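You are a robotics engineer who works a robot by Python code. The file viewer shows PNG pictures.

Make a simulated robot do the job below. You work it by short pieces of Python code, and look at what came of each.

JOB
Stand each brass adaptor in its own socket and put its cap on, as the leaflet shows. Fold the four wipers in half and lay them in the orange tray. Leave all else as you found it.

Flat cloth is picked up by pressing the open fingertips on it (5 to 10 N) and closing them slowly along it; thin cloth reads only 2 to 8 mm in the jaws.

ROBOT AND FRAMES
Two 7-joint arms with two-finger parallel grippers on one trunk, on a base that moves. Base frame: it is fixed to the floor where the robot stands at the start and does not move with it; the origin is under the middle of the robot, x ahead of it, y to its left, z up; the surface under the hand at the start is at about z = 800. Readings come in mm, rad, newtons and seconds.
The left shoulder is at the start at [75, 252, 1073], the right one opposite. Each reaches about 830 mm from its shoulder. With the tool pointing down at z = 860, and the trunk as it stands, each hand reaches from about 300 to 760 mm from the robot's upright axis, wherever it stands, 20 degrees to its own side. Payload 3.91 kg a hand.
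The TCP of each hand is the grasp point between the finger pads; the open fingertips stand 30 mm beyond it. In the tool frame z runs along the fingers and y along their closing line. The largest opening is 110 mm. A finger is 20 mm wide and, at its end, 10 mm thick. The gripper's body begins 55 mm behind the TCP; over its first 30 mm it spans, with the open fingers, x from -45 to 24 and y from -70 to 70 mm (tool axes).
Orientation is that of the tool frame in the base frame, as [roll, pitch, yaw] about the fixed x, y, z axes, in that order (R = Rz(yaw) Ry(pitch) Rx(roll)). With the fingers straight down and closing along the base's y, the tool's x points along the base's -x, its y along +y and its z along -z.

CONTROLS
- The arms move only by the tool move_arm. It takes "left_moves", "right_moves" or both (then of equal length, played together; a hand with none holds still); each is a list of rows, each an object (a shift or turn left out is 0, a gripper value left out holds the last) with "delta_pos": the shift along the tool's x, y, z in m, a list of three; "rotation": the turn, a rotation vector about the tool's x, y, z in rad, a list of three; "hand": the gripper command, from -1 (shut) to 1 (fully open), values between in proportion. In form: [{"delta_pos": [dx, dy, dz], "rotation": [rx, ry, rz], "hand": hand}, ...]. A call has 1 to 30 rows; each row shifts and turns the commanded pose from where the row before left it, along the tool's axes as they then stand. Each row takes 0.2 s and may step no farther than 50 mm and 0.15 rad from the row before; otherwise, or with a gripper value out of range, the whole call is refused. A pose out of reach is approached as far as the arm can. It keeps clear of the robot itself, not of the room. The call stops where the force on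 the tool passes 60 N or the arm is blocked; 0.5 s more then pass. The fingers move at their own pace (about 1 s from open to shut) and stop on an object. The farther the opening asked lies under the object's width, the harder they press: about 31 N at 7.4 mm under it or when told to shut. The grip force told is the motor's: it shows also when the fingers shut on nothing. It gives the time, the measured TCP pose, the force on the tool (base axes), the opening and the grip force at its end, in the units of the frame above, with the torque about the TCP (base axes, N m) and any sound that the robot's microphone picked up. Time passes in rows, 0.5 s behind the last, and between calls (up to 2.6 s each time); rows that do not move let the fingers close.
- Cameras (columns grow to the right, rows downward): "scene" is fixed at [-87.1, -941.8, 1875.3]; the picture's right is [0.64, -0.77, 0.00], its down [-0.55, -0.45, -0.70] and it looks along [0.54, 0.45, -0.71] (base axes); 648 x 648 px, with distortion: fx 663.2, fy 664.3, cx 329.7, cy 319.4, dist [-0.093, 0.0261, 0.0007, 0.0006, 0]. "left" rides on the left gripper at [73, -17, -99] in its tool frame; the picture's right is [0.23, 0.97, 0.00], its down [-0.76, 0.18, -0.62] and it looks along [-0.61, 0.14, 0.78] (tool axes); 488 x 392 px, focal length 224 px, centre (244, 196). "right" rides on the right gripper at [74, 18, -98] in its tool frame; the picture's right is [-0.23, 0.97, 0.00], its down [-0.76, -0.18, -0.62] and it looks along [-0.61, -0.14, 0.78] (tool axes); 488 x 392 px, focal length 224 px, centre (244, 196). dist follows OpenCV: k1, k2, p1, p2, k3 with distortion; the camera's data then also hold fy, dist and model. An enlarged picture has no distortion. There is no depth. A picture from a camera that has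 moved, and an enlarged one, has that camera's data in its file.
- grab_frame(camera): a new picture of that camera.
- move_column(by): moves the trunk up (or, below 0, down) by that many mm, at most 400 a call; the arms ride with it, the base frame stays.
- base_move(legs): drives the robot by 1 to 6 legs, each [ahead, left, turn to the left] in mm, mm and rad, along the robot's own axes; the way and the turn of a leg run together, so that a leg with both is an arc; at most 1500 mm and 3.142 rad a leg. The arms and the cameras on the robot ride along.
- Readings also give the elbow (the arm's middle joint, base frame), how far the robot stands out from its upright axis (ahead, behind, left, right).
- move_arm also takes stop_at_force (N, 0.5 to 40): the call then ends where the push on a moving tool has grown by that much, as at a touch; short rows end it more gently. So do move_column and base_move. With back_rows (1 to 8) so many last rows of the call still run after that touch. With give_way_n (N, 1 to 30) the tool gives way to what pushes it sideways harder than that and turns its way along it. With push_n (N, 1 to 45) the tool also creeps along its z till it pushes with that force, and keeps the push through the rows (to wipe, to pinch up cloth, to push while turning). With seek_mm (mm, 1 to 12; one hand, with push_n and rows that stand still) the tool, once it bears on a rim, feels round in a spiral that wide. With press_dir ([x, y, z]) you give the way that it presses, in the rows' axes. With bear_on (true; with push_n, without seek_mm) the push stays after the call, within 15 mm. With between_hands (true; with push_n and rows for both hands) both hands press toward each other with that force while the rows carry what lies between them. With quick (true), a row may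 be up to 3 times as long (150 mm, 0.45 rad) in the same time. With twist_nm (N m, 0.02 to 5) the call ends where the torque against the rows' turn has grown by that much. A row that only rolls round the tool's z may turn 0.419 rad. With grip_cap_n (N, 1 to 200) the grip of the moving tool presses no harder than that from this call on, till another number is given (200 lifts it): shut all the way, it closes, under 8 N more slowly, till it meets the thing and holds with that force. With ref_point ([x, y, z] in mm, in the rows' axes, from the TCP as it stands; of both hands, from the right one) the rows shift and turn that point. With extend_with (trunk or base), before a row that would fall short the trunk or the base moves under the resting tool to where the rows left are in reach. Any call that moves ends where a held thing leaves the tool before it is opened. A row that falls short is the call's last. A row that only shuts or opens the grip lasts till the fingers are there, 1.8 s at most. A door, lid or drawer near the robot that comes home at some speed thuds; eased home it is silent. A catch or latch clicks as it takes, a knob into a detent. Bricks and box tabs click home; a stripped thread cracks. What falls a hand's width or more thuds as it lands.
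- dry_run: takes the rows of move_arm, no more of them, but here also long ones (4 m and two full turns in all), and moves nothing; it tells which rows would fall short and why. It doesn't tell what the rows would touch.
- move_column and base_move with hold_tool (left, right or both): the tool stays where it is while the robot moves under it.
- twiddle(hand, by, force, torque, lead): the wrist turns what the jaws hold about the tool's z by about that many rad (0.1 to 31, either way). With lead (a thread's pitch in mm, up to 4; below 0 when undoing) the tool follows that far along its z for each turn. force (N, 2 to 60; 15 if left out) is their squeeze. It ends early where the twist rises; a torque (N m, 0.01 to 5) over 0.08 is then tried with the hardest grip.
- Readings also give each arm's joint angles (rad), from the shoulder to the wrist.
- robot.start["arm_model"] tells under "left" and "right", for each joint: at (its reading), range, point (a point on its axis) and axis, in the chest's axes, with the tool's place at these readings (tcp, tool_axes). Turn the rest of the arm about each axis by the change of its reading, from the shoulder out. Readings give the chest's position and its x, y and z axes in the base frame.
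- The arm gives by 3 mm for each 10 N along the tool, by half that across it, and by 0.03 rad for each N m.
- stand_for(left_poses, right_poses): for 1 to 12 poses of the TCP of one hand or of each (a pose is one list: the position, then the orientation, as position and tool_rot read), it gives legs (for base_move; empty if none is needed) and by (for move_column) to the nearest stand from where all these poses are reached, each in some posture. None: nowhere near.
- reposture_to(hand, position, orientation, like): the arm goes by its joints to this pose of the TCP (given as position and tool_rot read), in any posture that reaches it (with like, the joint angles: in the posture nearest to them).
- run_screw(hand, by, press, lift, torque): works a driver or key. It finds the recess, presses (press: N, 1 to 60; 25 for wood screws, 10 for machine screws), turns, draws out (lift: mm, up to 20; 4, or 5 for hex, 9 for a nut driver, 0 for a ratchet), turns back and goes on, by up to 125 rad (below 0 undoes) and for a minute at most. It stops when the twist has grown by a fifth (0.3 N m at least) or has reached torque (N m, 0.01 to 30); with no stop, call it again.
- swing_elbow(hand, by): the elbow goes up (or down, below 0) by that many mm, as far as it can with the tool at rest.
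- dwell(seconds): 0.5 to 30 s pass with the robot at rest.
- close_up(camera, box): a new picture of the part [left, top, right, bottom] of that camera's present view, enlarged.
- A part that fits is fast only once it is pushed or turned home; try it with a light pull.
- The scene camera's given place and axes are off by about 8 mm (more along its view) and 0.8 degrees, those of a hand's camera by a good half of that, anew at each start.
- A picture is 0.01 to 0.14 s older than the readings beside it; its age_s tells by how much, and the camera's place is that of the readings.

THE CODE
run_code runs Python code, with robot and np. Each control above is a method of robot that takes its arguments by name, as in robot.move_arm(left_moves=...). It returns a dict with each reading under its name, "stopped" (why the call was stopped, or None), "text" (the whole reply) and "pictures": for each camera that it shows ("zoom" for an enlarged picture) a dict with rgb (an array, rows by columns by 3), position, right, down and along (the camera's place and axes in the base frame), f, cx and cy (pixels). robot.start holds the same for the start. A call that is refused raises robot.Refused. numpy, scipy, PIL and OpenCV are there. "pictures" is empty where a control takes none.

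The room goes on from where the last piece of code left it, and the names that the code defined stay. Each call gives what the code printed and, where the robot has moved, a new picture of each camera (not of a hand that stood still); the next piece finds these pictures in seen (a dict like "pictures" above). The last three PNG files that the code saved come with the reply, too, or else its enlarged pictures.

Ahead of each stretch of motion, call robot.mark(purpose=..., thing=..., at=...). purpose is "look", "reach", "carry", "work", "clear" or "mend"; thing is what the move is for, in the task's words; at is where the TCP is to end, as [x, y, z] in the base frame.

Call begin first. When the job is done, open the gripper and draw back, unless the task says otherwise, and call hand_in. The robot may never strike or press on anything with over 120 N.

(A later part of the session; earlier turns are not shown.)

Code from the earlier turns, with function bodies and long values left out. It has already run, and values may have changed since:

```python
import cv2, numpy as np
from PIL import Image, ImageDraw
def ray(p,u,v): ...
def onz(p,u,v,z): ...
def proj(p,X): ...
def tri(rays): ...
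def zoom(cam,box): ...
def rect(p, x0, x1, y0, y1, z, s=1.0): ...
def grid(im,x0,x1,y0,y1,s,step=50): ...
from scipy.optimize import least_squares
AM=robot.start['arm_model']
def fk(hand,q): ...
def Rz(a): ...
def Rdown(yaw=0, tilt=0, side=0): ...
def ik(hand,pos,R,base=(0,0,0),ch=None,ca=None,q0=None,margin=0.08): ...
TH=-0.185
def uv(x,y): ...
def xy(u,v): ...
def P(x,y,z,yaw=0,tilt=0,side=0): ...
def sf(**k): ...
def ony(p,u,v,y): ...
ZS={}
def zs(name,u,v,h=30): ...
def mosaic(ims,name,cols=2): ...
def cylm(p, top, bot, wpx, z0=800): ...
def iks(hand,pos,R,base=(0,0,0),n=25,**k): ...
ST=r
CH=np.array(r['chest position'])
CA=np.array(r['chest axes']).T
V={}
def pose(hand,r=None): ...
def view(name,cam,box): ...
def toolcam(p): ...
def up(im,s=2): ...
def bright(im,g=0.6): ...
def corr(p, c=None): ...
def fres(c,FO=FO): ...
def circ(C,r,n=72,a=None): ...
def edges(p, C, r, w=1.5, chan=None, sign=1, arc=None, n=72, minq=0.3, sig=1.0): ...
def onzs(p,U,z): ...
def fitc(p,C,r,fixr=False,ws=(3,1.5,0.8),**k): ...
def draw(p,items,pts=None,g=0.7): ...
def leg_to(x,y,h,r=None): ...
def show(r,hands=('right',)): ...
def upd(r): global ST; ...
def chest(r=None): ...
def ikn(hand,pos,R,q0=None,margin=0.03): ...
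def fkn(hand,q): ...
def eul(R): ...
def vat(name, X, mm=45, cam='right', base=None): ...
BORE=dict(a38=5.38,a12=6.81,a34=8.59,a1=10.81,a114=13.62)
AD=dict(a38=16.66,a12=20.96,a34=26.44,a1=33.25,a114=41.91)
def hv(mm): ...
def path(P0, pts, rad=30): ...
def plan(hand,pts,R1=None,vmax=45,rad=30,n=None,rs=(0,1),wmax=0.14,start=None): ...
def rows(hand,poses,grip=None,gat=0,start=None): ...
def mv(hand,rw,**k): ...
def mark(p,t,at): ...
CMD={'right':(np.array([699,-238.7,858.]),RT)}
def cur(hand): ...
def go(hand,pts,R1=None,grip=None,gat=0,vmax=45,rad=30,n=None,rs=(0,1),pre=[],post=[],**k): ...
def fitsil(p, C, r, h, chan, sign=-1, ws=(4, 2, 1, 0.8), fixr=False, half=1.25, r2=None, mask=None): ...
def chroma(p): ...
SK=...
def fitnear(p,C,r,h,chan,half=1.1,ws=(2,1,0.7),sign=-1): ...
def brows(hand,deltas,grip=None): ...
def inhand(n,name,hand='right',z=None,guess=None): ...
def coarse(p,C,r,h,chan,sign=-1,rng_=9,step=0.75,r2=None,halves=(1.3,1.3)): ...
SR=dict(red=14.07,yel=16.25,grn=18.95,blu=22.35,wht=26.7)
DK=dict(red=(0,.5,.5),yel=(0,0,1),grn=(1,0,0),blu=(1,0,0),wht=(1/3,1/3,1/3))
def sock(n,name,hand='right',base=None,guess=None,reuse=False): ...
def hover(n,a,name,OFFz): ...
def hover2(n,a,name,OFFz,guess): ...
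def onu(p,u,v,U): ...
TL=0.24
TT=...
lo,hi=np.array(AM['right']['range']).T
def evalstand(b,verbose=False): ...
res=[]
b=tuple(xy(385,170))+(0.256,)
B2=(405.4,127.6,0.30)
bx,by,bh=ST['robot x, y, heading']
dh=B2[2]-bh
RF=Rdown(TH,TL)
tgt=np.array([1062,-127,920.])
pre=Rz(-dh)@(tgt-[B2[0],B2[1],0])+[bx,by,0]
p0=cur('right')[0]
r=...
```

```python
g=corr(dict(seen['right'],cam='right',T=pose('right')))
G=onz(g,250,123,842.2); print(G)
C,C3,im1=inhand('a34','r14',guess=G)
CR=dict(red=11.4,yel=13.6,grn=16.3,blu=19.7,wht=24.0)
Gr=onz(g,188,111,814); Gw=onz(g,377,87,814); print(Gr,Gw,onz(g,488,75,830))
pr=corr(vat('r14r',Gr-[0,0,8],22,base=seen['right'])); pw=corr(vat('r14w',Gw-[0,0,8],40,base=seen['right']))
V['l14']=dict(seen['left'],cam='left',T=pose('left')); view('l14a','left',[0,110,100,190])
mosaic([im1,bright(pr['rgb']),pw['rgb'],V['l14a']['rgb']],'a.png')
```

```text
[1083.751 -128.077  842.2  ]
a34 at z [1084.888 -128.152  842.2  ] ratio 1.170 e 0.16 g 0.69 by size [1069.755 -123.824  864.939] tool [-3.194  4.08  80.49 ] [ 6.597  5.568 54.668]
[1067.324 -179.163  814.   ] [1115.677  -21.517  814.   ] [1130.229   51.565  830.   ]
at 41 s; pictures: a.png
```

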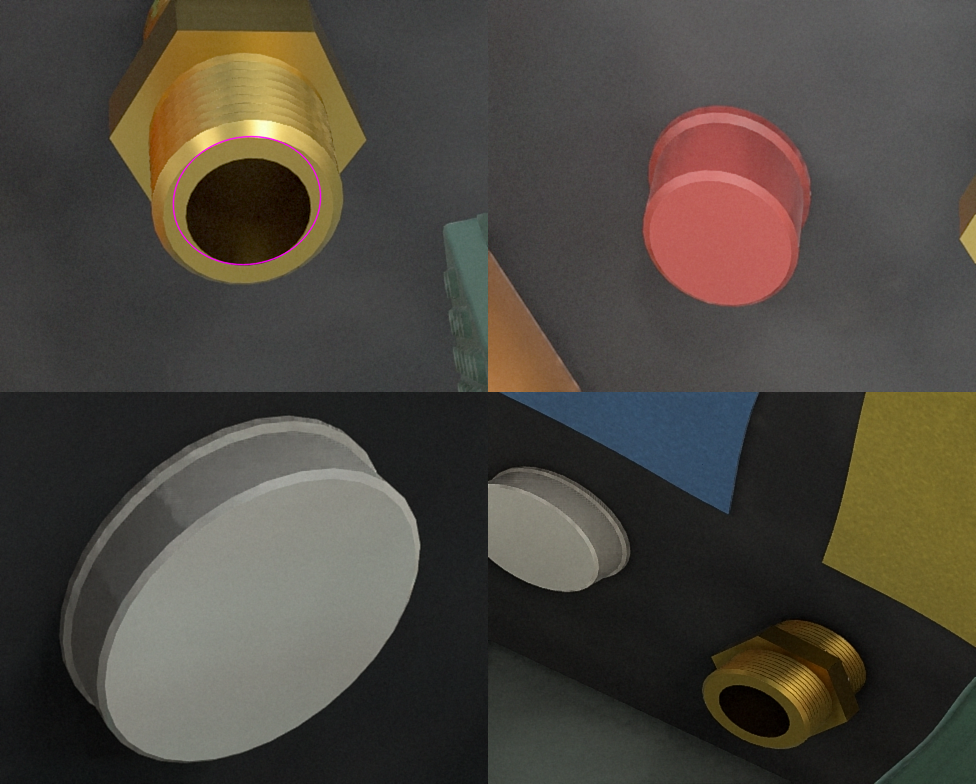

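```python
def logim(p):
    q=dict(p); q['rgb']=60*np.log(p['rgb'].astype(float)+12); return q
def inhand(n,name,hand='right',guess=None,reuse=False,rng_=5):
    t,R=pose(hand); G=np.array(guess,float)
    p=corr(V[name] if reuse else vat(name,G,max(22,AD[n]*0.9),cam=hand)); pl=logim(p)
    G=coarse(pl,G,BORE[n],0,(1/3,1/3,1/3),1,rng_=rng_,step=0.5,halves=(1.5,1.5))
    C,r_,U,e,g=fitc(p,G,BORE[n],ws=(1.2,0.8))
    o=np.array(p['position']); C3=o+(C-o)*BORE[n]/r_
    print(n,'at z',C,'ratio %.3f e %.2f g %.2f'%(r_/BORE[n],e,g),'by size',C3,'tool',R.T@(C-t),R.T@(C3-t))
    return C,C3,draw(p,[(C,r_)])
C,C3,im1=inhand('a34','r14',guess=G,reuse=True); A34=C3.copy()
# cap model: top face radius rt at height 18, flange radius rf at table
ims=[im1]
for nm,p,G_,rt,rf,ch in (('red',pr,Gr,10.6,12.6,(1,0,0)),('wht',pw,Gw,23.3,25.3,(1/3,1/3,1/3))):
    G_=np.r_[G_[:2],C3[2]-46+18]
    G_=coarse(p,G_,rt,18,ch,-1,r2=rf,rng_=6)
    C,r_,U,e,g=fitsil(p,G_,rt,18,ch,sign=-1,ws=(1.5,0.8),r2=rf); print(nm,C,r_,e,g)
    ims.append(draw(p,[(C,r_),(C-[0,0,18],r_+rf-rt)],U))
mosaic(ims,'a.png',3)
for nm,k,G_,rt,rf,ch in (('wht','far1',(1120.7,-39,818),23.3,25.3,(1/3,1/3,1/3)),('blu','caps',(662.3,-356.4,818),19,21,(0,0,1)),('grn','caps',(645.6,-440,818),15.6,17.6,(0,1,0)),('yel','ycap',(474.9,-690.4,818),12.8,14.8,(.5,.5,0))):
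    p=ZS[k]; G_=coarse(p,G_,rt,18,ch,-1,r2=rf,rng_=3); C,r_,U,e,g=fitsil(p,G_,rt,18,ch,sign=-1,ws=(1.5,0.8),r2=rf); print('scene',nm,C,r_,e,g)
    if nm=='yel': Image.fromarray(draw(p,[(C,r_),(C-[0,0,18],r_+rf-rt)],U)).save('b.png')
```

```text
a34 at z [1086.493 -128.611  842.2  ] ratio 0.998 e 0.04 g 1.00 by size [1086.74  -128.682  841.834] tool [-4.808  3.924 80.887] [-4.969  3.899 81.303]
red [1070.145 -182.39   813.834] 10.055380756058325 0.15218932876667468 0.7894736842105263
wht [1119.013  -22.43   813.834] 22.906358544919367 0.10686583474694492 0.8734177215189873
scene wht [1120.104  -38.398  818.   ] 22.770860615829307 0.1463083941204729 0.8860759493670886
scene blu [ 662.071 -356.019  818.   ] 18.619110827118178 0.12217667912315734 0.8289473684210527
scene grn [ 645.148 -438.999  818.   ] 15.288065846683946 0.13767649366709217 0.8082191780821918
scene yel [ 473.447 -687.521  818.   ] 12.806422434343508 0.1302509578578746 0.7631578947368421
at 41 s; pictures: a.png, b.png
```

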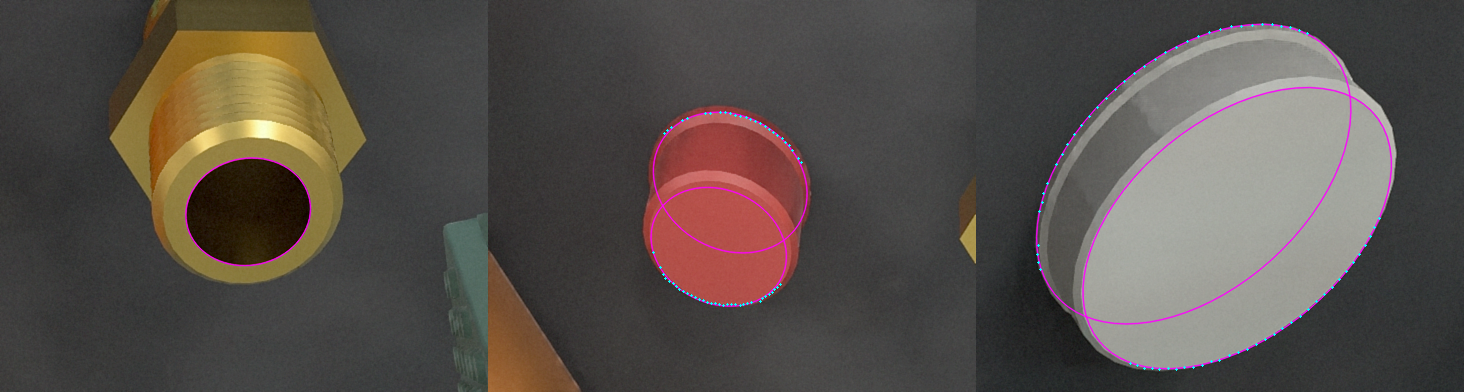

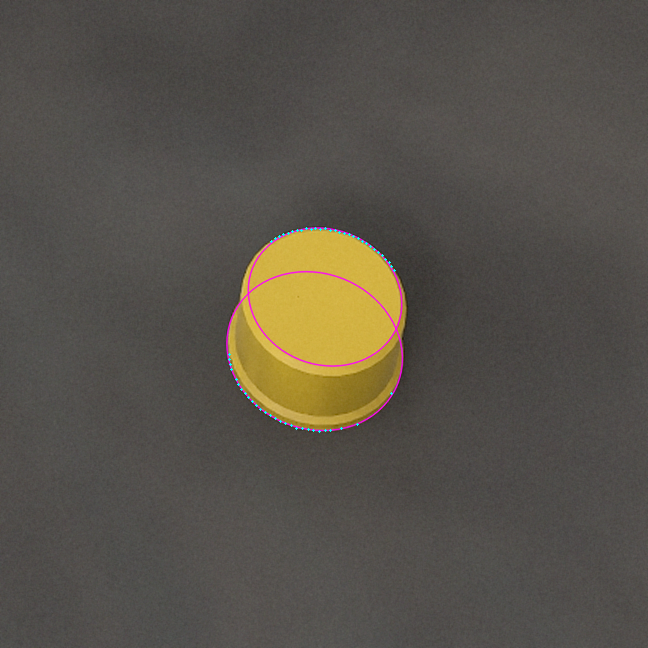

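```python
ZF=RF[:,2]
tg=A34-[0,0,6.8]-23*ZF; print(tg)
mark('reach','brass adaptor 3/4',tg)
r=go('right',[tg-ZF*30,tg],RF,vmax=20,rad=20)
C,C3,im=inhand('a34','r15',guess=A34,rng_=3)
t,R=pose('right'); o=R.T@(C-[0,0,6.8]-t); print(o)
if abs(o[0])<3 and abs(o[1]+0.6)<2.5 and abs(C3[2]-A34[2])<2:
    r=mv('right',[{'hand':hv(15)}])
    C,C3,im=inhand('a34','r16',guess=C3,rng_=2); t,R=pose('right'); OFF=R.T@(C3-t); ZG=t[2]; print(OFF)
Image.fromarray(im).save('a.png')
```

```text
[1081.367 -127.676  857.375]
t=42.8 stopped=None
 right p=[1082.4, -127.4, 856.7] rot=[-3.142, 0.241, 2.958] F=[0.1, 0.0, -0.1] T=[-0.02, 0.03, 0.01] open=50.2 grip=0.0 q=[ 1.77  1.   -1.69  1.42  1.3  -1.13  0.98]
 right joints allow a turn about the tool's z of: [2.094, -4.014]
a34 at z [1087.347 -128.777  841.834] ratio 1.003 e 0.04 g 1.00 by size [1087.085 -128.683  842.118] tool [-1.419 -0.457 15.657] [-1.22  -0.413 15.315]
[ 0.204 -0.459 22.26 ]
t=43.6 stopped=None
 right p=[1081.7, -126.4, 857.8] rot=[-3.142, 0.241, 2.958] F=[0.6, 0.5, 2.2] T=[0.0, -0.01, 0.02] open=25.1 grip=31.3 q=[ 1.77  1.01 -1.69  1.42  1.3  -1.14  0.99]
 left_mean force: [0.13, -0.53, 0.05] | right_mean force: [0.17, 0.25, 1.09] | right joints allow a turn about the tool's z of: [2.094, -4.014]
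a34 at z [1087.673 -128.008  842.118] ratio 1.001 e 0.04 g 1.00 by size [1087.545 -127.962  842.257] tool [-2.245 -0.497 16.7  ] [-2.148 -0.475 16.533]
[-2.148 -0.475 16.533]
at 44 s; pictures: scene, right, a.png
```

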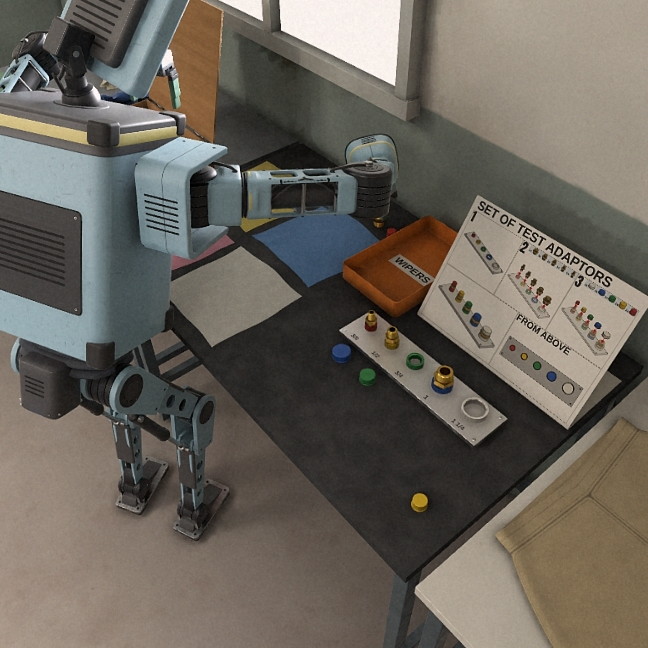

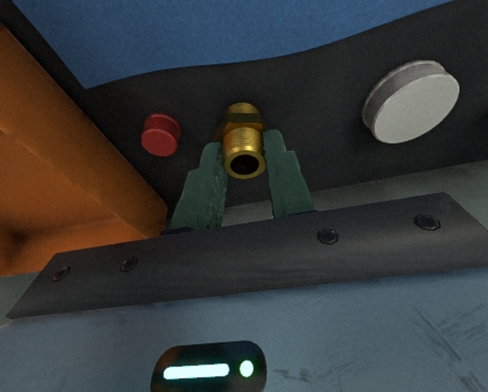

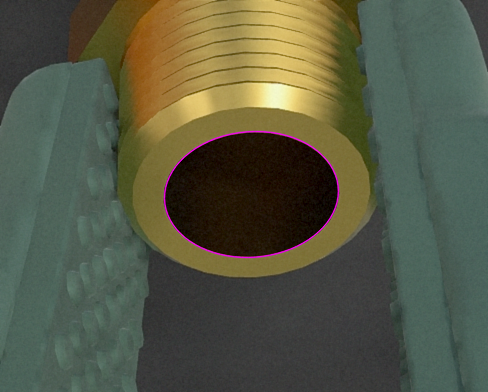

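```python
vat('r16r',(1069,-181.5,806),22,base=seen['right']); vat('r16w',(1119,-22,806),40,base=seen['right'])
def X3(u,v,z): return np.r_[xy(u,v),z]
tg=np.r_[(SK['grn']-RF@OFF)[:2],ZG+24+11]; print(tg)
p0=cur('right')[0]
pts=[p0+[-8,1.5,72],X3(850,-40,938),np.r_[tg[:2],938],tg]
st=cur('right'); rw=rows('right',plan('right',pts,RF,45,45,start=st),start=st); print(len(rw)); d=robot.dry_run(right_moves=rw); print(d['text'])
```

```text
[ 729.504 -483.228  892.8  ]
17
every row is in reach
at 44 s; pictures: scene, 183_zoom.png, 184_zoom.png
```

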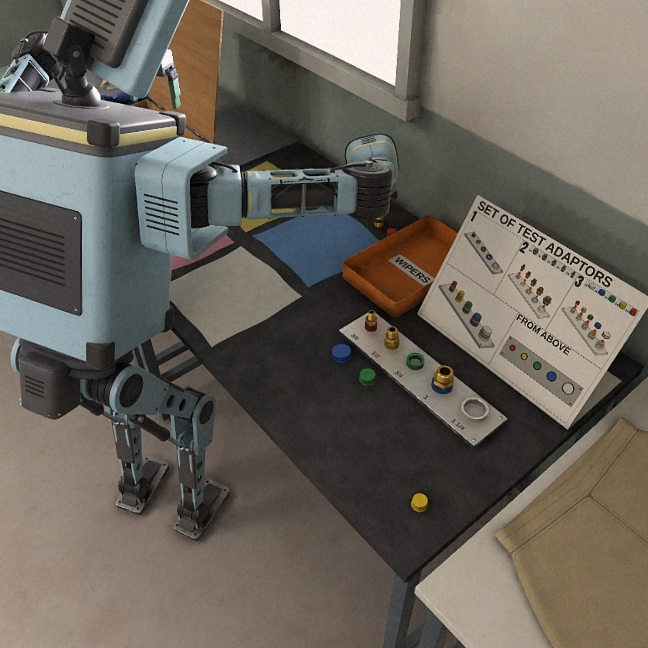

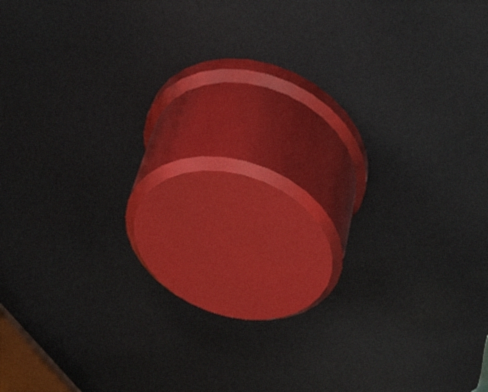

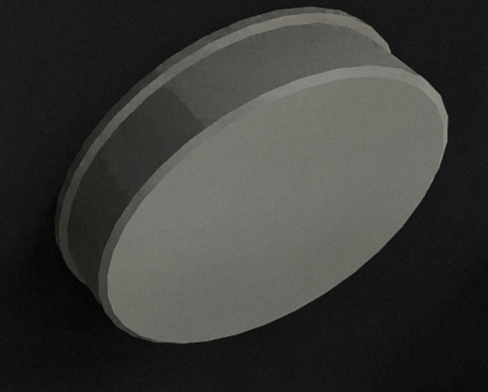

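```python
mark('carry','brass adaptor 3/4',tg)
r=go('right',pts,RF,vmax=45,rad=45)
t,R=pose('right')
C,C3,im=inhand('a34','r17h',guess=t+R@OFF,rng_=2)
Cb,Cb3,im2=inhand('a1','r17b',guess=(721,-563,854),rng_=8)
Cy,Cy3,im3=inhand('a12','r17y',guess=(747.5,-414,854),rng_=8)
mosaic([im,im2,im3],'a.png',3)
```

```text
t=47.5 stopped=None
 right p=[729.2, -483.3, 893.3] rot=[-3.14, 0.239, 2.959] F=[-0.1, 0.1, -1.4] T=[-0.02, 0.01, 0.01] open=25.1 grip=30.9 q=[ 1.9   2.35 -1.86  1.91  1.48 -1.    0.05]
 right joints allow a turn about the tool's z of: [2.967, -2.967]
a34 at z [ 734.86  -484.775  877.746] ratio 1.002 e 0.05 g 1.00 by size [ 734.706 -484.72   877.913] tool [-1.986 -0.397 16.493] [-1.869 -0.37  16.293]
a1 at z [ 721.476 -561.619  854.   ] ratio 0.986 e 0.09 g 1.00 by size [ 722.508 -563.136  852.342] tool [  2.866 -78.356  39.876] [  2.005 -79.657  41.795]
a12 at z [ 746.524 -412.681  854.   ] ratio 0.995 e 0.05 g 1.00 by size [ 746.999 -412.486  853.43 ] tool [ 5.21  72.653 39.065] [ 4.925 72.932 39.72 ]
at 47 s; pictures: scene, right, a.png
```

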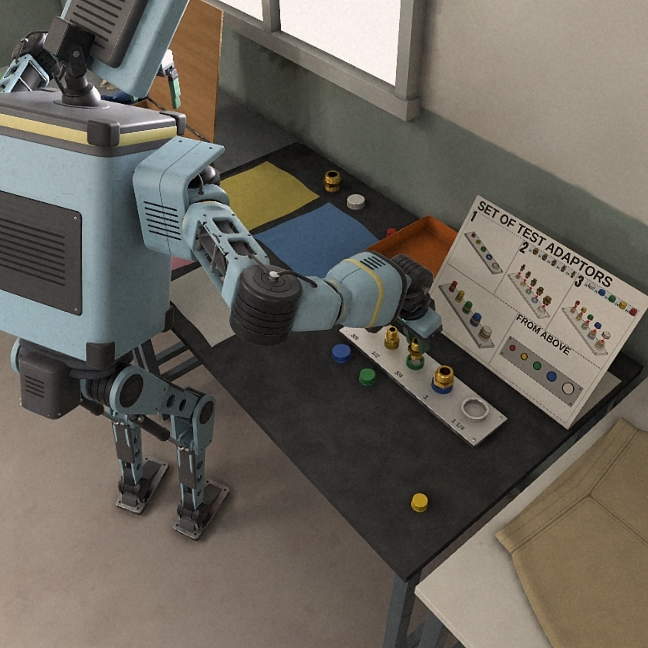

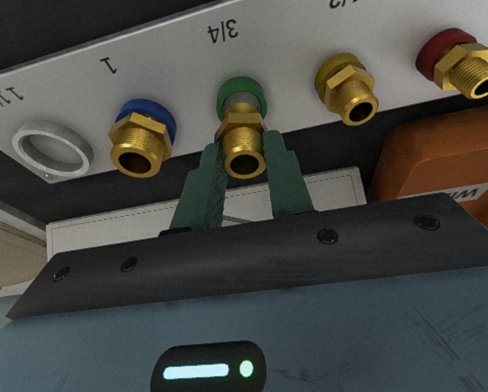

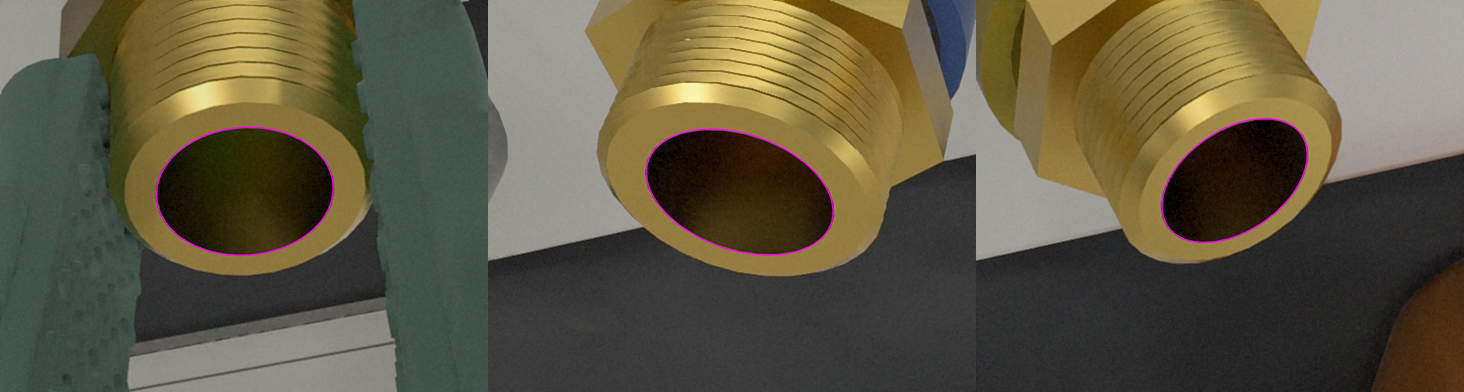

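```python
Gs=np.array([735.2,-484.0,819.2]); p=corr(vat('r17',Gs,34,base=seen['right']))
S,e,g=fitnear(p,Gs,SR['grn'],12,DK['grn'],ws=(1.8,1,0.7),sign=1); print(S,e,g)
Image.fromarray(up(draw(p,[(S,SR['grn']),(S-[0,0,12],SR['grn']),(C3-[0,0,44.5],13.22)]),1.5)).save('a.png')
err=S-C3; print(err)
Cw,_,imw=sock('wht','r17w',guess=(706,-652,819.2),base=seen['right'])
if g>0.9 and np.hypot(*err[:2])<2.5:
    SK['grn']=S
    mark('carry','brass adaptor 3/4',[729.5,-483,869])
    r=mv('right',brows('right',[(err[0],err[1],-4.5),(0,0,-4.5)]+[(0,0,-3.3)]*6),stop_at_force=6); CMD['right']=None
    z=zoom('scene',[393,332,437,376]); Image.fromarray(z['rgb']).save('b.png')
```

```text
[ 734.964 -483.906  819.2  ] 0.036612120380077454 1.0
[  0.257   0.814 -58.713]
wht [ 706.376 -648.455  819.2  ] d [ 0.376  3.445 -1.3  ] ratio 1.009 e 0.16 g 0.97
t=49.8 stopped=stopped in row 8 (right hand): the force on the tool changed by as much as was asked; the commanded pose now lies on the row's line, as far along as the tool got
 right p=[730.1, -482.3, 868.5] rot=[-3.138, 0.239, 2.961] F=[0.1, -0.3, 0.4] T=[-0.05, 0.05, 0.01] open=25.1 grip=30.8 q=[ 1.93  2.33 -1.94  1.88  1.44 -0.95  0.06]
 right joints allow a turn about the tool's z of: [2.967, -2.967] | stopped in row 8 (right hand): the force on the tool changed by as much as was asked; the commanded pose now lies on the row's line, as far along as the tool got
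at 50 s; pictures: scene, right, a.png, b.png
```

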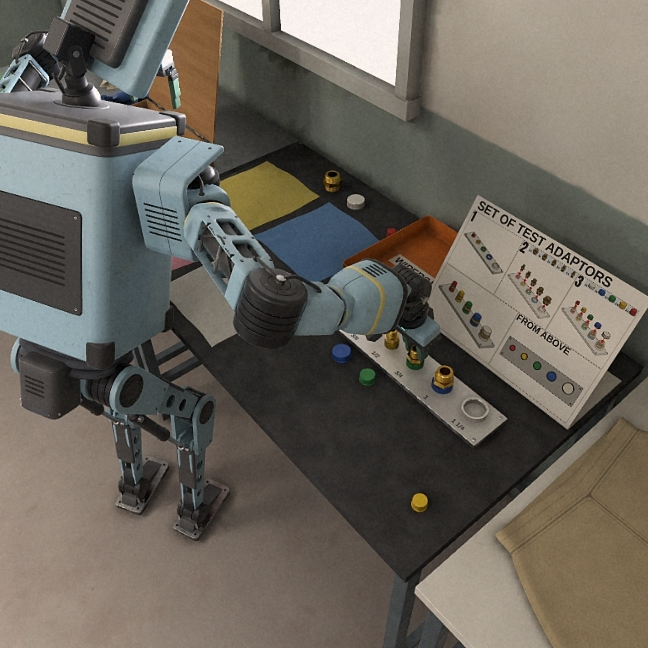

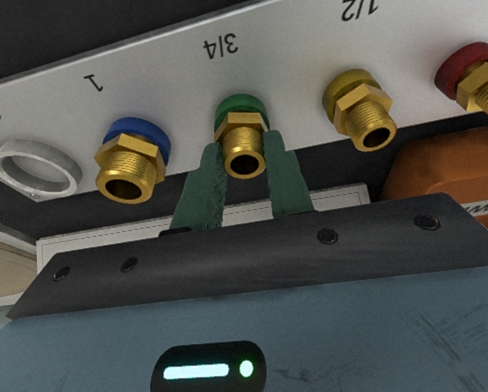

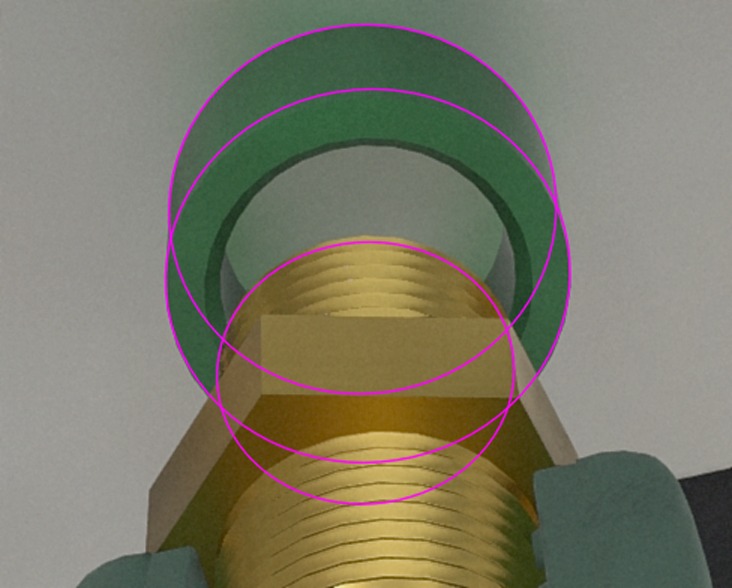

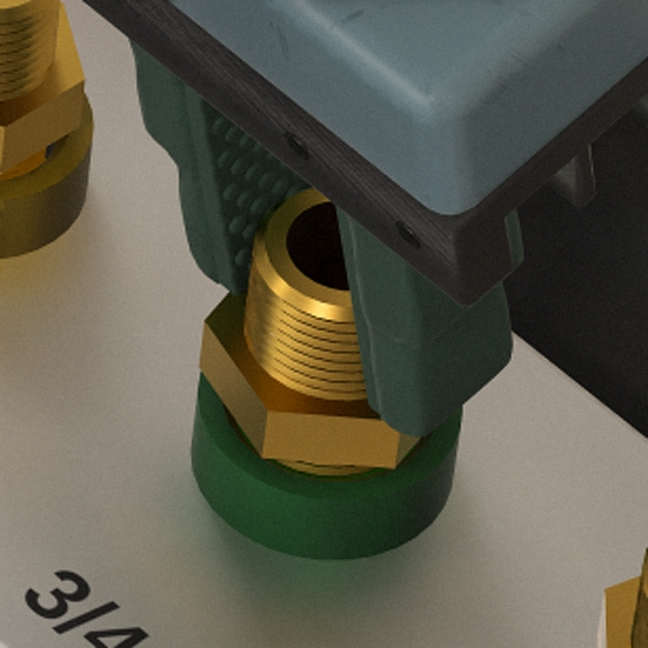

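```python
mark('clear','brass adaptor 3/4',ST['right_position'])
r=mv('right',[{'hand':hv(42)}])
A114=np.array([1140,80.5,842.]); tg=A114-[0,0,6.8]-23*ZF; hov=tg-ZF*32
p0=cur('right')[0]
pts=[p0+[-5,1,48],X3(850,-40,918),hov-ZF*25,hov]
st=cur('right'); rw=rows('right',plan('right',pts,RF,48,40,start=st),start=st); print(len(rw)); d=robot.dry_run(right_moves=rw); print(d['text'])
if 'every row' in d['text']:
    mark('reach','brass adaptor 1 1/4',hov)
    r=go('right',pts,RF,grip=66,gat=4,vmax=48,rad=40)
    C,C3,im=inhand('a114','r18',guess=A114,rng_=6); Image.fromarray(im).save('a.png')
```

```text
t=50.4 stopped=None
 right p=[730.1, -482.2, 868.5] rot=[-3.137, 0.238, 2.96] F=[0.0, -0.1, 0.0] T=[0.0, 0.03, 0.01] open=42.2 grip=0.0 q=[ 1.93  2.33 -1.94  1.88  1.44 -0.95  0.06]
 left_mean force: [-0.09, -0.25, 0.0] | right_mean force: [0.06, -0.05, 0.2] | right joints allow a turn about the tool's z of: [2.967, -2.967]
18
every row is in reach
t=54.6 stopped=None
 right p=[1127.6, 82.8, 891.9] rot=[3.138, 0.243, 2.953] F=[-0.1, -0.1, -0.1] T=[0.0, 0.0, 0.01] open=66.1 grip=0.1 q=[ 1.86  0.44 -1.71  0.99  1.37 -1.24  1.1 ]
 right joints allow a turn about the tool's z of: [1.92, -4.014]
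a114 at z [1143.036   77.717  842.   ] ratio 1.017 e 0.06 g 1.00 by size [1141.39    78.308  844.182] tool [-3.635 -2.287 52.304] [-2.483 -2.006 49.771]
at 55 s; pictures: scene, right, a.png
```

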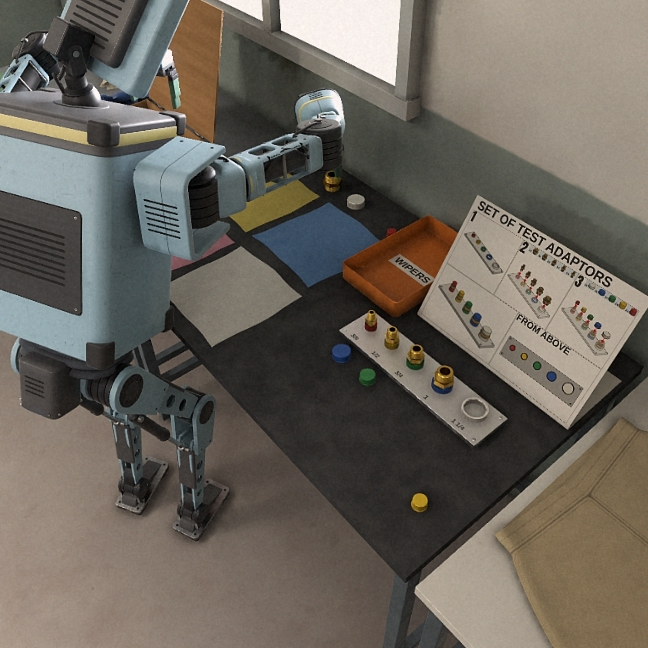

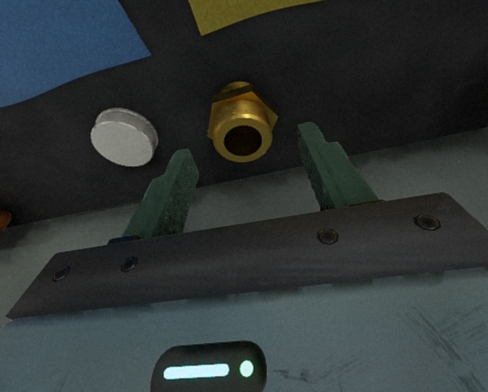

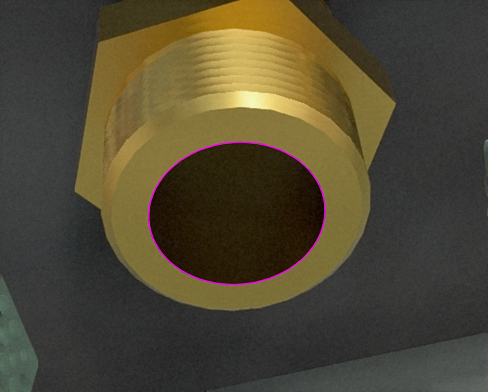

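```python
A114=C3.copy(); tg=A114-[0,0,6.8]-23*ZF+RF@np.array([0,0.5,0]); CMD['right']=None
mark('reach','brass adaptor 1 1/4',tg)
r=go('right',[tg],None,vmax=14)
C,C3,im=inhand('a114','r19',guess=A114,rng_=3)
t,R=pose('right'); o=R.T@(C3-[0,0,6.8]-t); print(o)
if abs(o[0])<3 and abs(o[1]+0.6)<2.5 and abs(o[2]-23)<2:
    r=mv('right',[{'hand':hv(30)}])
    C,C3,im=inhand('a114','r20',guess=C3,rng_=2); t,R=pose('right'); OFF=R.T@(C3-t); ZG=t[2]; RG=R; print(OFF)
Image.fromarray(im).save('a.png')
```

```text
t=55.7 stopped=None
 right p=[1136.3, 78.7, 859.3] rot=[3.138, 0.243, 2.953] F=[-0.1, -0.1, 0.0] T=[0.01, 0.01, 0.01] open=66.1 grip=0.1 q=[ 1.8   0.4  -1.7   0.88  1.36 -1.19  1.04]
 right joints allow a turn about the tool's z of: [1.92, -4.014]
a114 at z [1141.375   78.428  844.182] ratio 1.000 e 0.06 g 1.00 by size [1141.386   78.424  844.169] tool [-1.25   0.627 15.888] [-1.259  0.626 15.903]
[ 0.378  0.602 22.503]
t=56.5 stopped=None
 right p=[1136.2, 79.3, 859.6] rot=[3.138, 0.244, 2.953] F=[0.2, 1.0, 0.5] T=[0.01, 0.0, 0.01] open=41.6 grip=31.4 q=[ 1.8   0.4  -1.7   0.88  1.36 -1.19  1.04]
 left_mean force: [0.17, -0.52, -0.03] | right_mean force: [0.07, 0.4, 0.15] | right joints allow a turn about the tool's z of: [1.92, -4.014]
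a114 at z [1141.476   77.916  844.169] ratio 1.003 e 0.05 g 1.00 by size [1141.235   78.003  844.431] tool [-1.553 -0.429 16.287] [-1.371 -0.388 15.972]
[-1.371 -0.388 15.972]
at 57 s; pictures: scene, right, a.png
```

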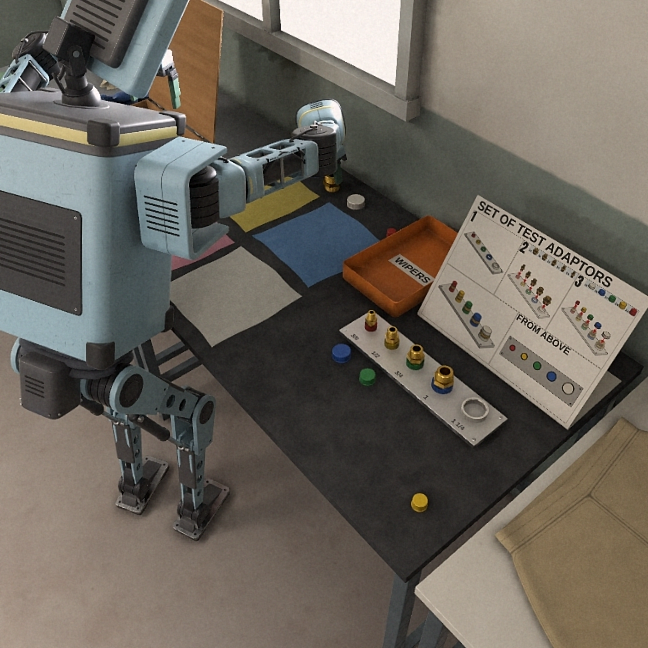

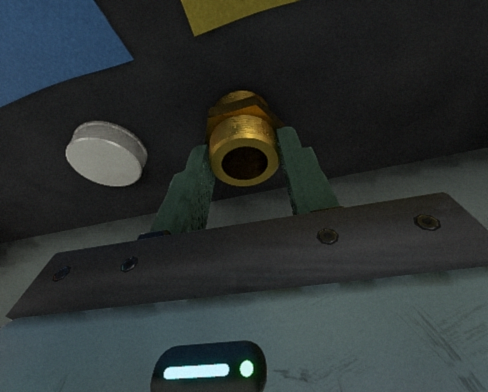

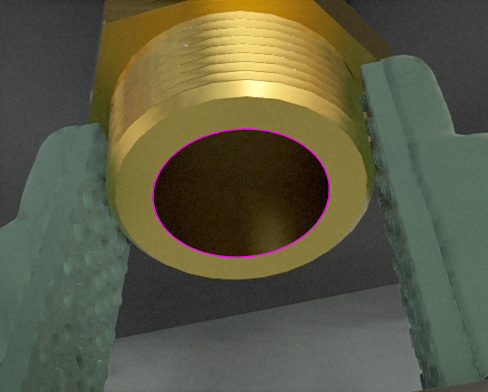

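```python
vat('r20w',(1119,-22,806),40,base=seen['right'])
SK['wht']=np.array([706.5,-650,819.5])
tg=np.r_[(SK['wht']-RF@OFF)[:2],819.5+46+15.2+11]; print(tg)
p0=cur('right')[0]
pts=[p0+[-14,2.5,65],X3(850,-40,938),np.r_[tg[:2],938],tg]
st=cur('right'); rw=rows('right',plan('right',pts,RF,48,40,start=st),start=st); print(len(rw)); d=robot.dry_run(right_moves=rw); print(d['text'])
if 'every row' in d['text']:
    mark('carry','brass adaptor 1 1/4',tg)
    r=go('right',pts,RF,vmax=48,rad=40)
    t,R=pose('right')
    C,C3,im=inhand('a114','r21h',guess=t+R@OFF,rng_=2)
    Cb,Cb3,im2=inhand('a1','r21b',guess=(721,-563,854),rng_=8)
    Cy,Cy3,im3=inhand('a34','r21g',guess=(735,-484,854),rng_=8)
    p=corr(vat('r21',SK['wht'],44)); 
    mosaic([im,im2,im3,draw(p,[(SK['wht'],SR['wht']),(SK['wht']-[0,0,12],SR['wht']),(C3-[0,0,44.5],20.95)])],'a.png',2)
```

```text
[ 701.531 -648.675  891.7  ]
22
every row is in reach
t=61.3 stopped=None
 right p=[702.1, -650.4, 891.3] rot=[-3.141, 0.237, 2.957] F=[-0.1, 0.0, -3.4] T=[0.0, 0.02, 0.01] open=41.6 grip=30.7 q=[ 2.11  2.2  -1.88  1.16  1.7  -1.16 -0.58]
 right joints allow a turn about the tool's z of: [3.665, -2.269]
a114 at z [ 707.02  -651.905  876.096] ratio 1.000 e 0.05 g 1.00 by size [ 707.025 -651.907  876.091] tool [-1.4   -0.567 15.98 ] [-1.404 -0.568 15.986]
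a1 at z [ 720.739 -562.051  854.   ] ratio 0.998 e 0.09 g 1.00 by size [ 720.923 -561.943  853.785] tool [ 6.71  90.291 36.698] [ 6.604 90.431 36.945]
numpy/_core/fromnumeric.py:3860: RuntimeWarning: Mean of empty slice.
  return _methods._mean(a, axis=axis, dtype=dtype,
numpy/_core/_methods.py:144: RuntimeWarning: invalid value encountered in scalar divide
  ret = ret.dtype.type(ret / rcount)
code16:42: RuntimeWarning: Mean of empty slice.
  return C,r,U[good],float(np.sqrt(np.mean(s.fun[good]**2))),float(good.mean())
a34 at z [ 728.5 -489.5  854. ] ratio 1.000 e nan g nan by size [ 728.5 -489.5  854. ] tool [ 12.239 163.033  35.32 ] [ 12.239 163.033  35.32 ]
at 61 s; pictures: scene, right, a.png
```

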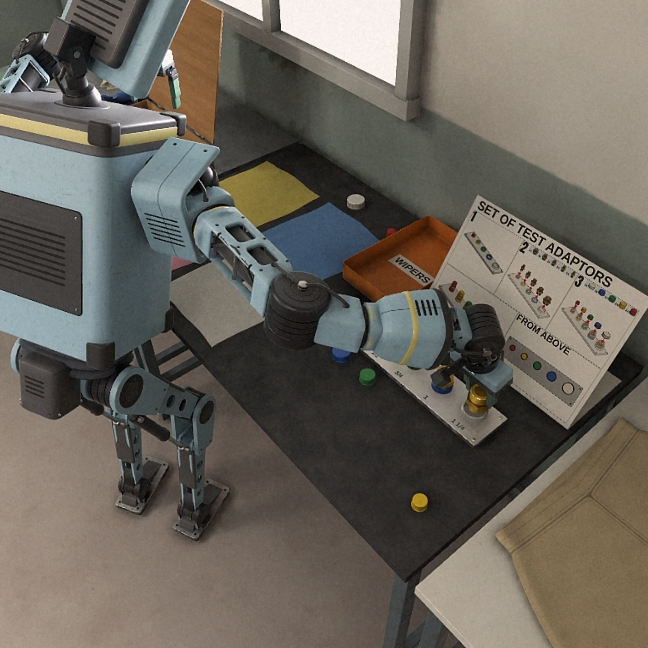

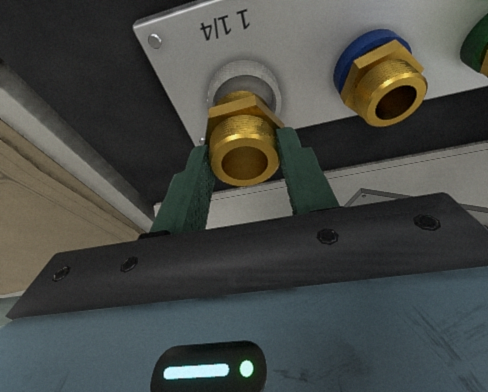

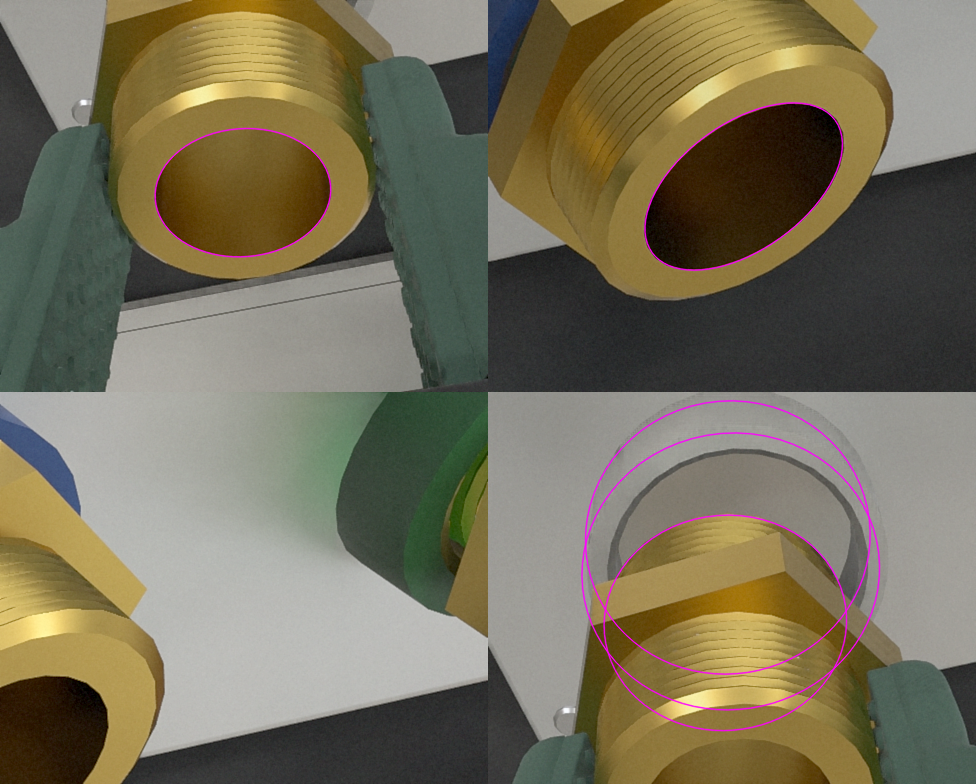

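```python
p=corr(V['r21']); G=np.array([705.3,-648.8,819.8]); r_=23.05
for w in (1.5,0.8,0.6):
    U=edges(p,G,r_,w=w,sign=1,arc=(np.pi,1.35),n=70); X=onzs(p,U,G[2])[:,:2]
    s=least_squares(lambda x:np.hypot(X[:,0]-x[0],X[:,1]-x[1])-x[2],[G[0],G[1],r_],loss='cauchy',f_scale=0.15); G[:2]=s.x[:2]; r_=s.x[2]
print(G,r_,np.mean(np.abs(s.fun)<0.3)); err=G-C3; print(err)
Image.fromarray(up(draw(p,[(G,r_),(G,SR['wht']),(G-[0,0,12],SR['wht'])],U),1.5)).save('a.png')
print('from blue',Cb3[:2]-np.array([15.2,88.2])/1.015)
```

```text
[ 705.972 -648.462  819.8  ] 23.371165086698394 1.0
[ -1.052   3.444 -56.291]
from blue [ 705.948 -648.84 ]
at 61 s; pictures: a.png
```

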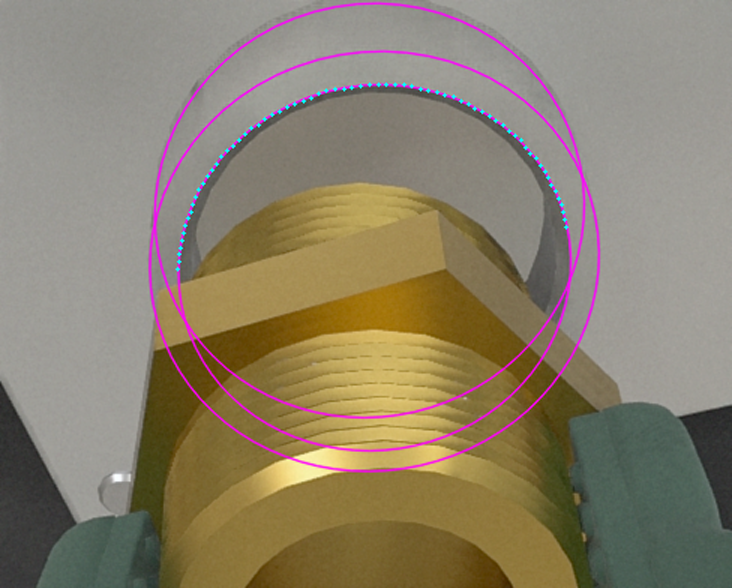

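```python
SK['wht']=G.copy(); err=np.array([-1.2,3.3,0])
mark('carry','brass adaptor 1 1/4',[701,-647,869])
r=mv('right',brows('right',[(err[0]*.7,err[1]*.7,-3),(err[0]*.3,err[1]*.3,-4)]+[(0,0,-3.5)]*6),stop_at_force=7); CMD['right']=None
z=zoom('scene',[450,378,500,428]); Image.fromarray(z['rgb']).save('b.png')
```

```text
t=63.5 stopped=stopped in row 8 (right hand): the force on the tool changed by as much as was asked; the commanded pose now lies on the row's line, as far along as the tool got
 right p=[701.2, -646.9, 869.8] rot=[-3.139, 0.235, 2.957] F=[0.0, 0.0, -3.4] T=[0.0, 0.02, 0.0] open=41.6 grip=31.0 q=[ 2.15  2.2  -1.95  1.15  1.7  -1.11 -0.59]
 right joints allow a turn about the tool's z of: [3.665, -2.269] | stopped in row 8 (right hand): the force on the tool changed by as much as was asked; the commanded pose now lies on the row's line, as far along as the tool got
at 64 s; pictures: scene, right, b.png
```

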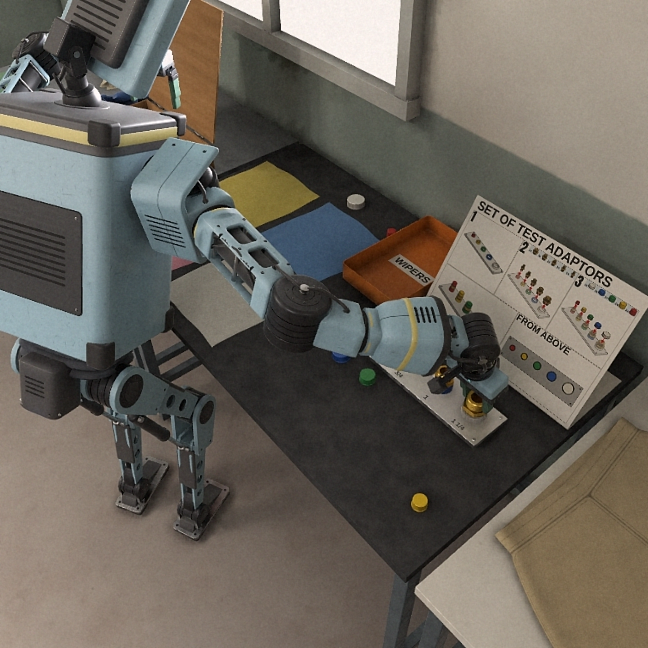

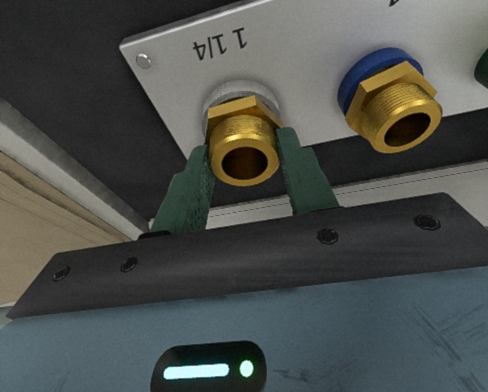

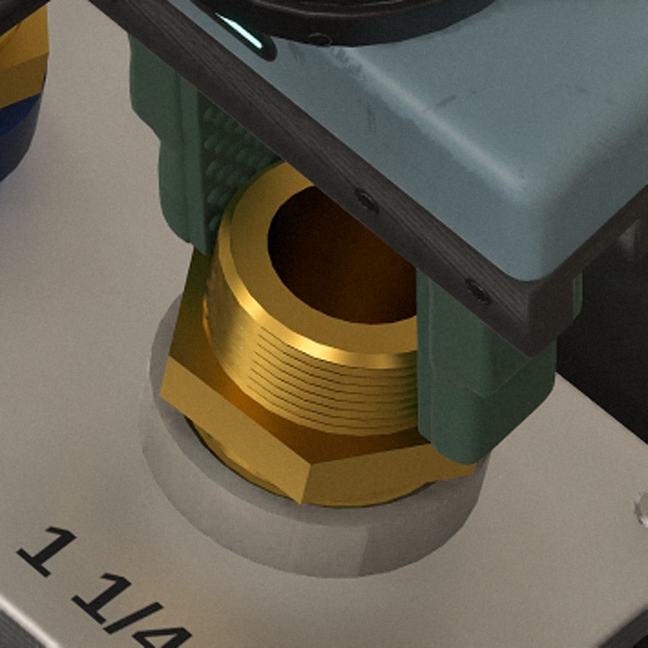

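```python
mark('clear','brass adaptor 1 1/4',ST['right_position'])
r=mv('right',[{'hand':hv(58)}])
t,R=pose('right'); C,C3,im=inhand('a114','r22',guess=t+R@OFF-[0,0,0.7],rng_=2); TOP={'wht':C3.copy()}
ims=[]
def capfit(p,G,rt,rf,H,ch):
    # G: foot centre. returns foot fit and top fit separately
    pl=logim(p); G=np.array(G,float)
    G=coarse(pl,G+[0,0,H],rt,H,ch,-1,r2=rf,rng_=5,step=0.5)-[0,0,H]
    F=G.copy()
    for w in (1.2,0.7):
        U=edges(pl,F,rf,w=w,chan=ch,sign=-1,arc=(np.pi,1.2),n=60); X=onzs(p,U,F[2])[:,:2]
        s=least_squares(lambda x:np.hypot(X[:,0]-x[0],X[:,1]-x[1])-x[2],[F[0],F[1],rf],loss='cauchy',f_scale=0.15); F[:2]=s.x[:2]; rf=s.x[2]
    T_=G+[0,0,H]
    for w in (1.0,0.5):
        U1=edges(p,T_,rt,w=w,chan=ch,sign=-1,arc=(0,0.7),n=30); U2=edges(p,T_,rt,w=w,chan=ch,sign=0,arc=(np.pi,1.3),n=40); U2=np.r_[U1,U2]; X=onzs(p,U2,T_[2])[:,:2]
        s=least_squares(lambda x:np.hypot(X[:,0]-x[0],X[:,1]-x[1])-x[2],[T_[0],T_[1],rt],loss='cauchy',f_scale=0.15); T_[:2]=s.x[:2]; rt=s.x[2]
    print('foot',F,round(rf,2),'top',T_,round(rt,2),'d',T_-F)
    return F,T_,draw(p,[(F,rf),(T_,rt)],np.r_[U,U2])
for nm,G_,rt,rf,ch in (('r16r',(1069,-181.5,796.2),10.7,12.4,(1,0,0)),('r16w',(1119,-22,796.2),23.3,25,(1/3,1/3,1/3)),('r20w',(1119,-22,798.2),23.3,25,(1/3,1/3,1/3)),('r14r',(1069,-181.5,795.9),10.7,12.4,(1,0,0))):
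    ims.append(capfit(corr(V[nm]),G_,rt,rf,17,ch)[2])
mosaic(ims,'a.png')
```

```text
t=64.1 stopped=None
 right p=[701.5, -646.8, 869.8] rot=[-3.139, 0.237, 2.957] F=[-0.1, -0.1, -0.1] T=[-0.01, 0.0, 0.01] open=57.6 grip=0.0 q=[ 2.15  2.2  -1.95  1.15  1.7  -1.11 -0.59]
 left_mean force: [-0.11, -0.07, -0.03] | right_mean force: [-0.2, 0.0, -0.98] | right joints allow a turn about the tool's z of: [3.665, -2.269]
a114 at z [ 706.832 -648.506  853.897] ratio 1.001 e 0.09 g 1.00 by size [ 706.747 -648.475  853.99 ] tool [-1.665 -0.655 16.764] [-1.601 -0.641 16.653]
foot [1070.239 -182.061  796.2  ] 12.58 top [1070.767 -182.458  813.2  ] 10.59 d [ 0.528 -0.397 17.   ]
foot [1119.589  -22.424  796.2  ] 25.25 top [1119.845  -22.238  813.2  ] 22.98 d [ 0.256  0.186 17.   ]
foot [1123.153  -23.145  798.2  ] 25.13 top [1123.65   -23.874  815.2  ] 23.35 d [ 0.497 -0.729 17.   ]
foot [1069.701 -181.975  795.9  ] 12.54 top [1070.24  -182.294  812.9  ] 10.6 d [ 0.538 -0.319 17.   ]
at 64 s; pictures: scene, right, a.png
```

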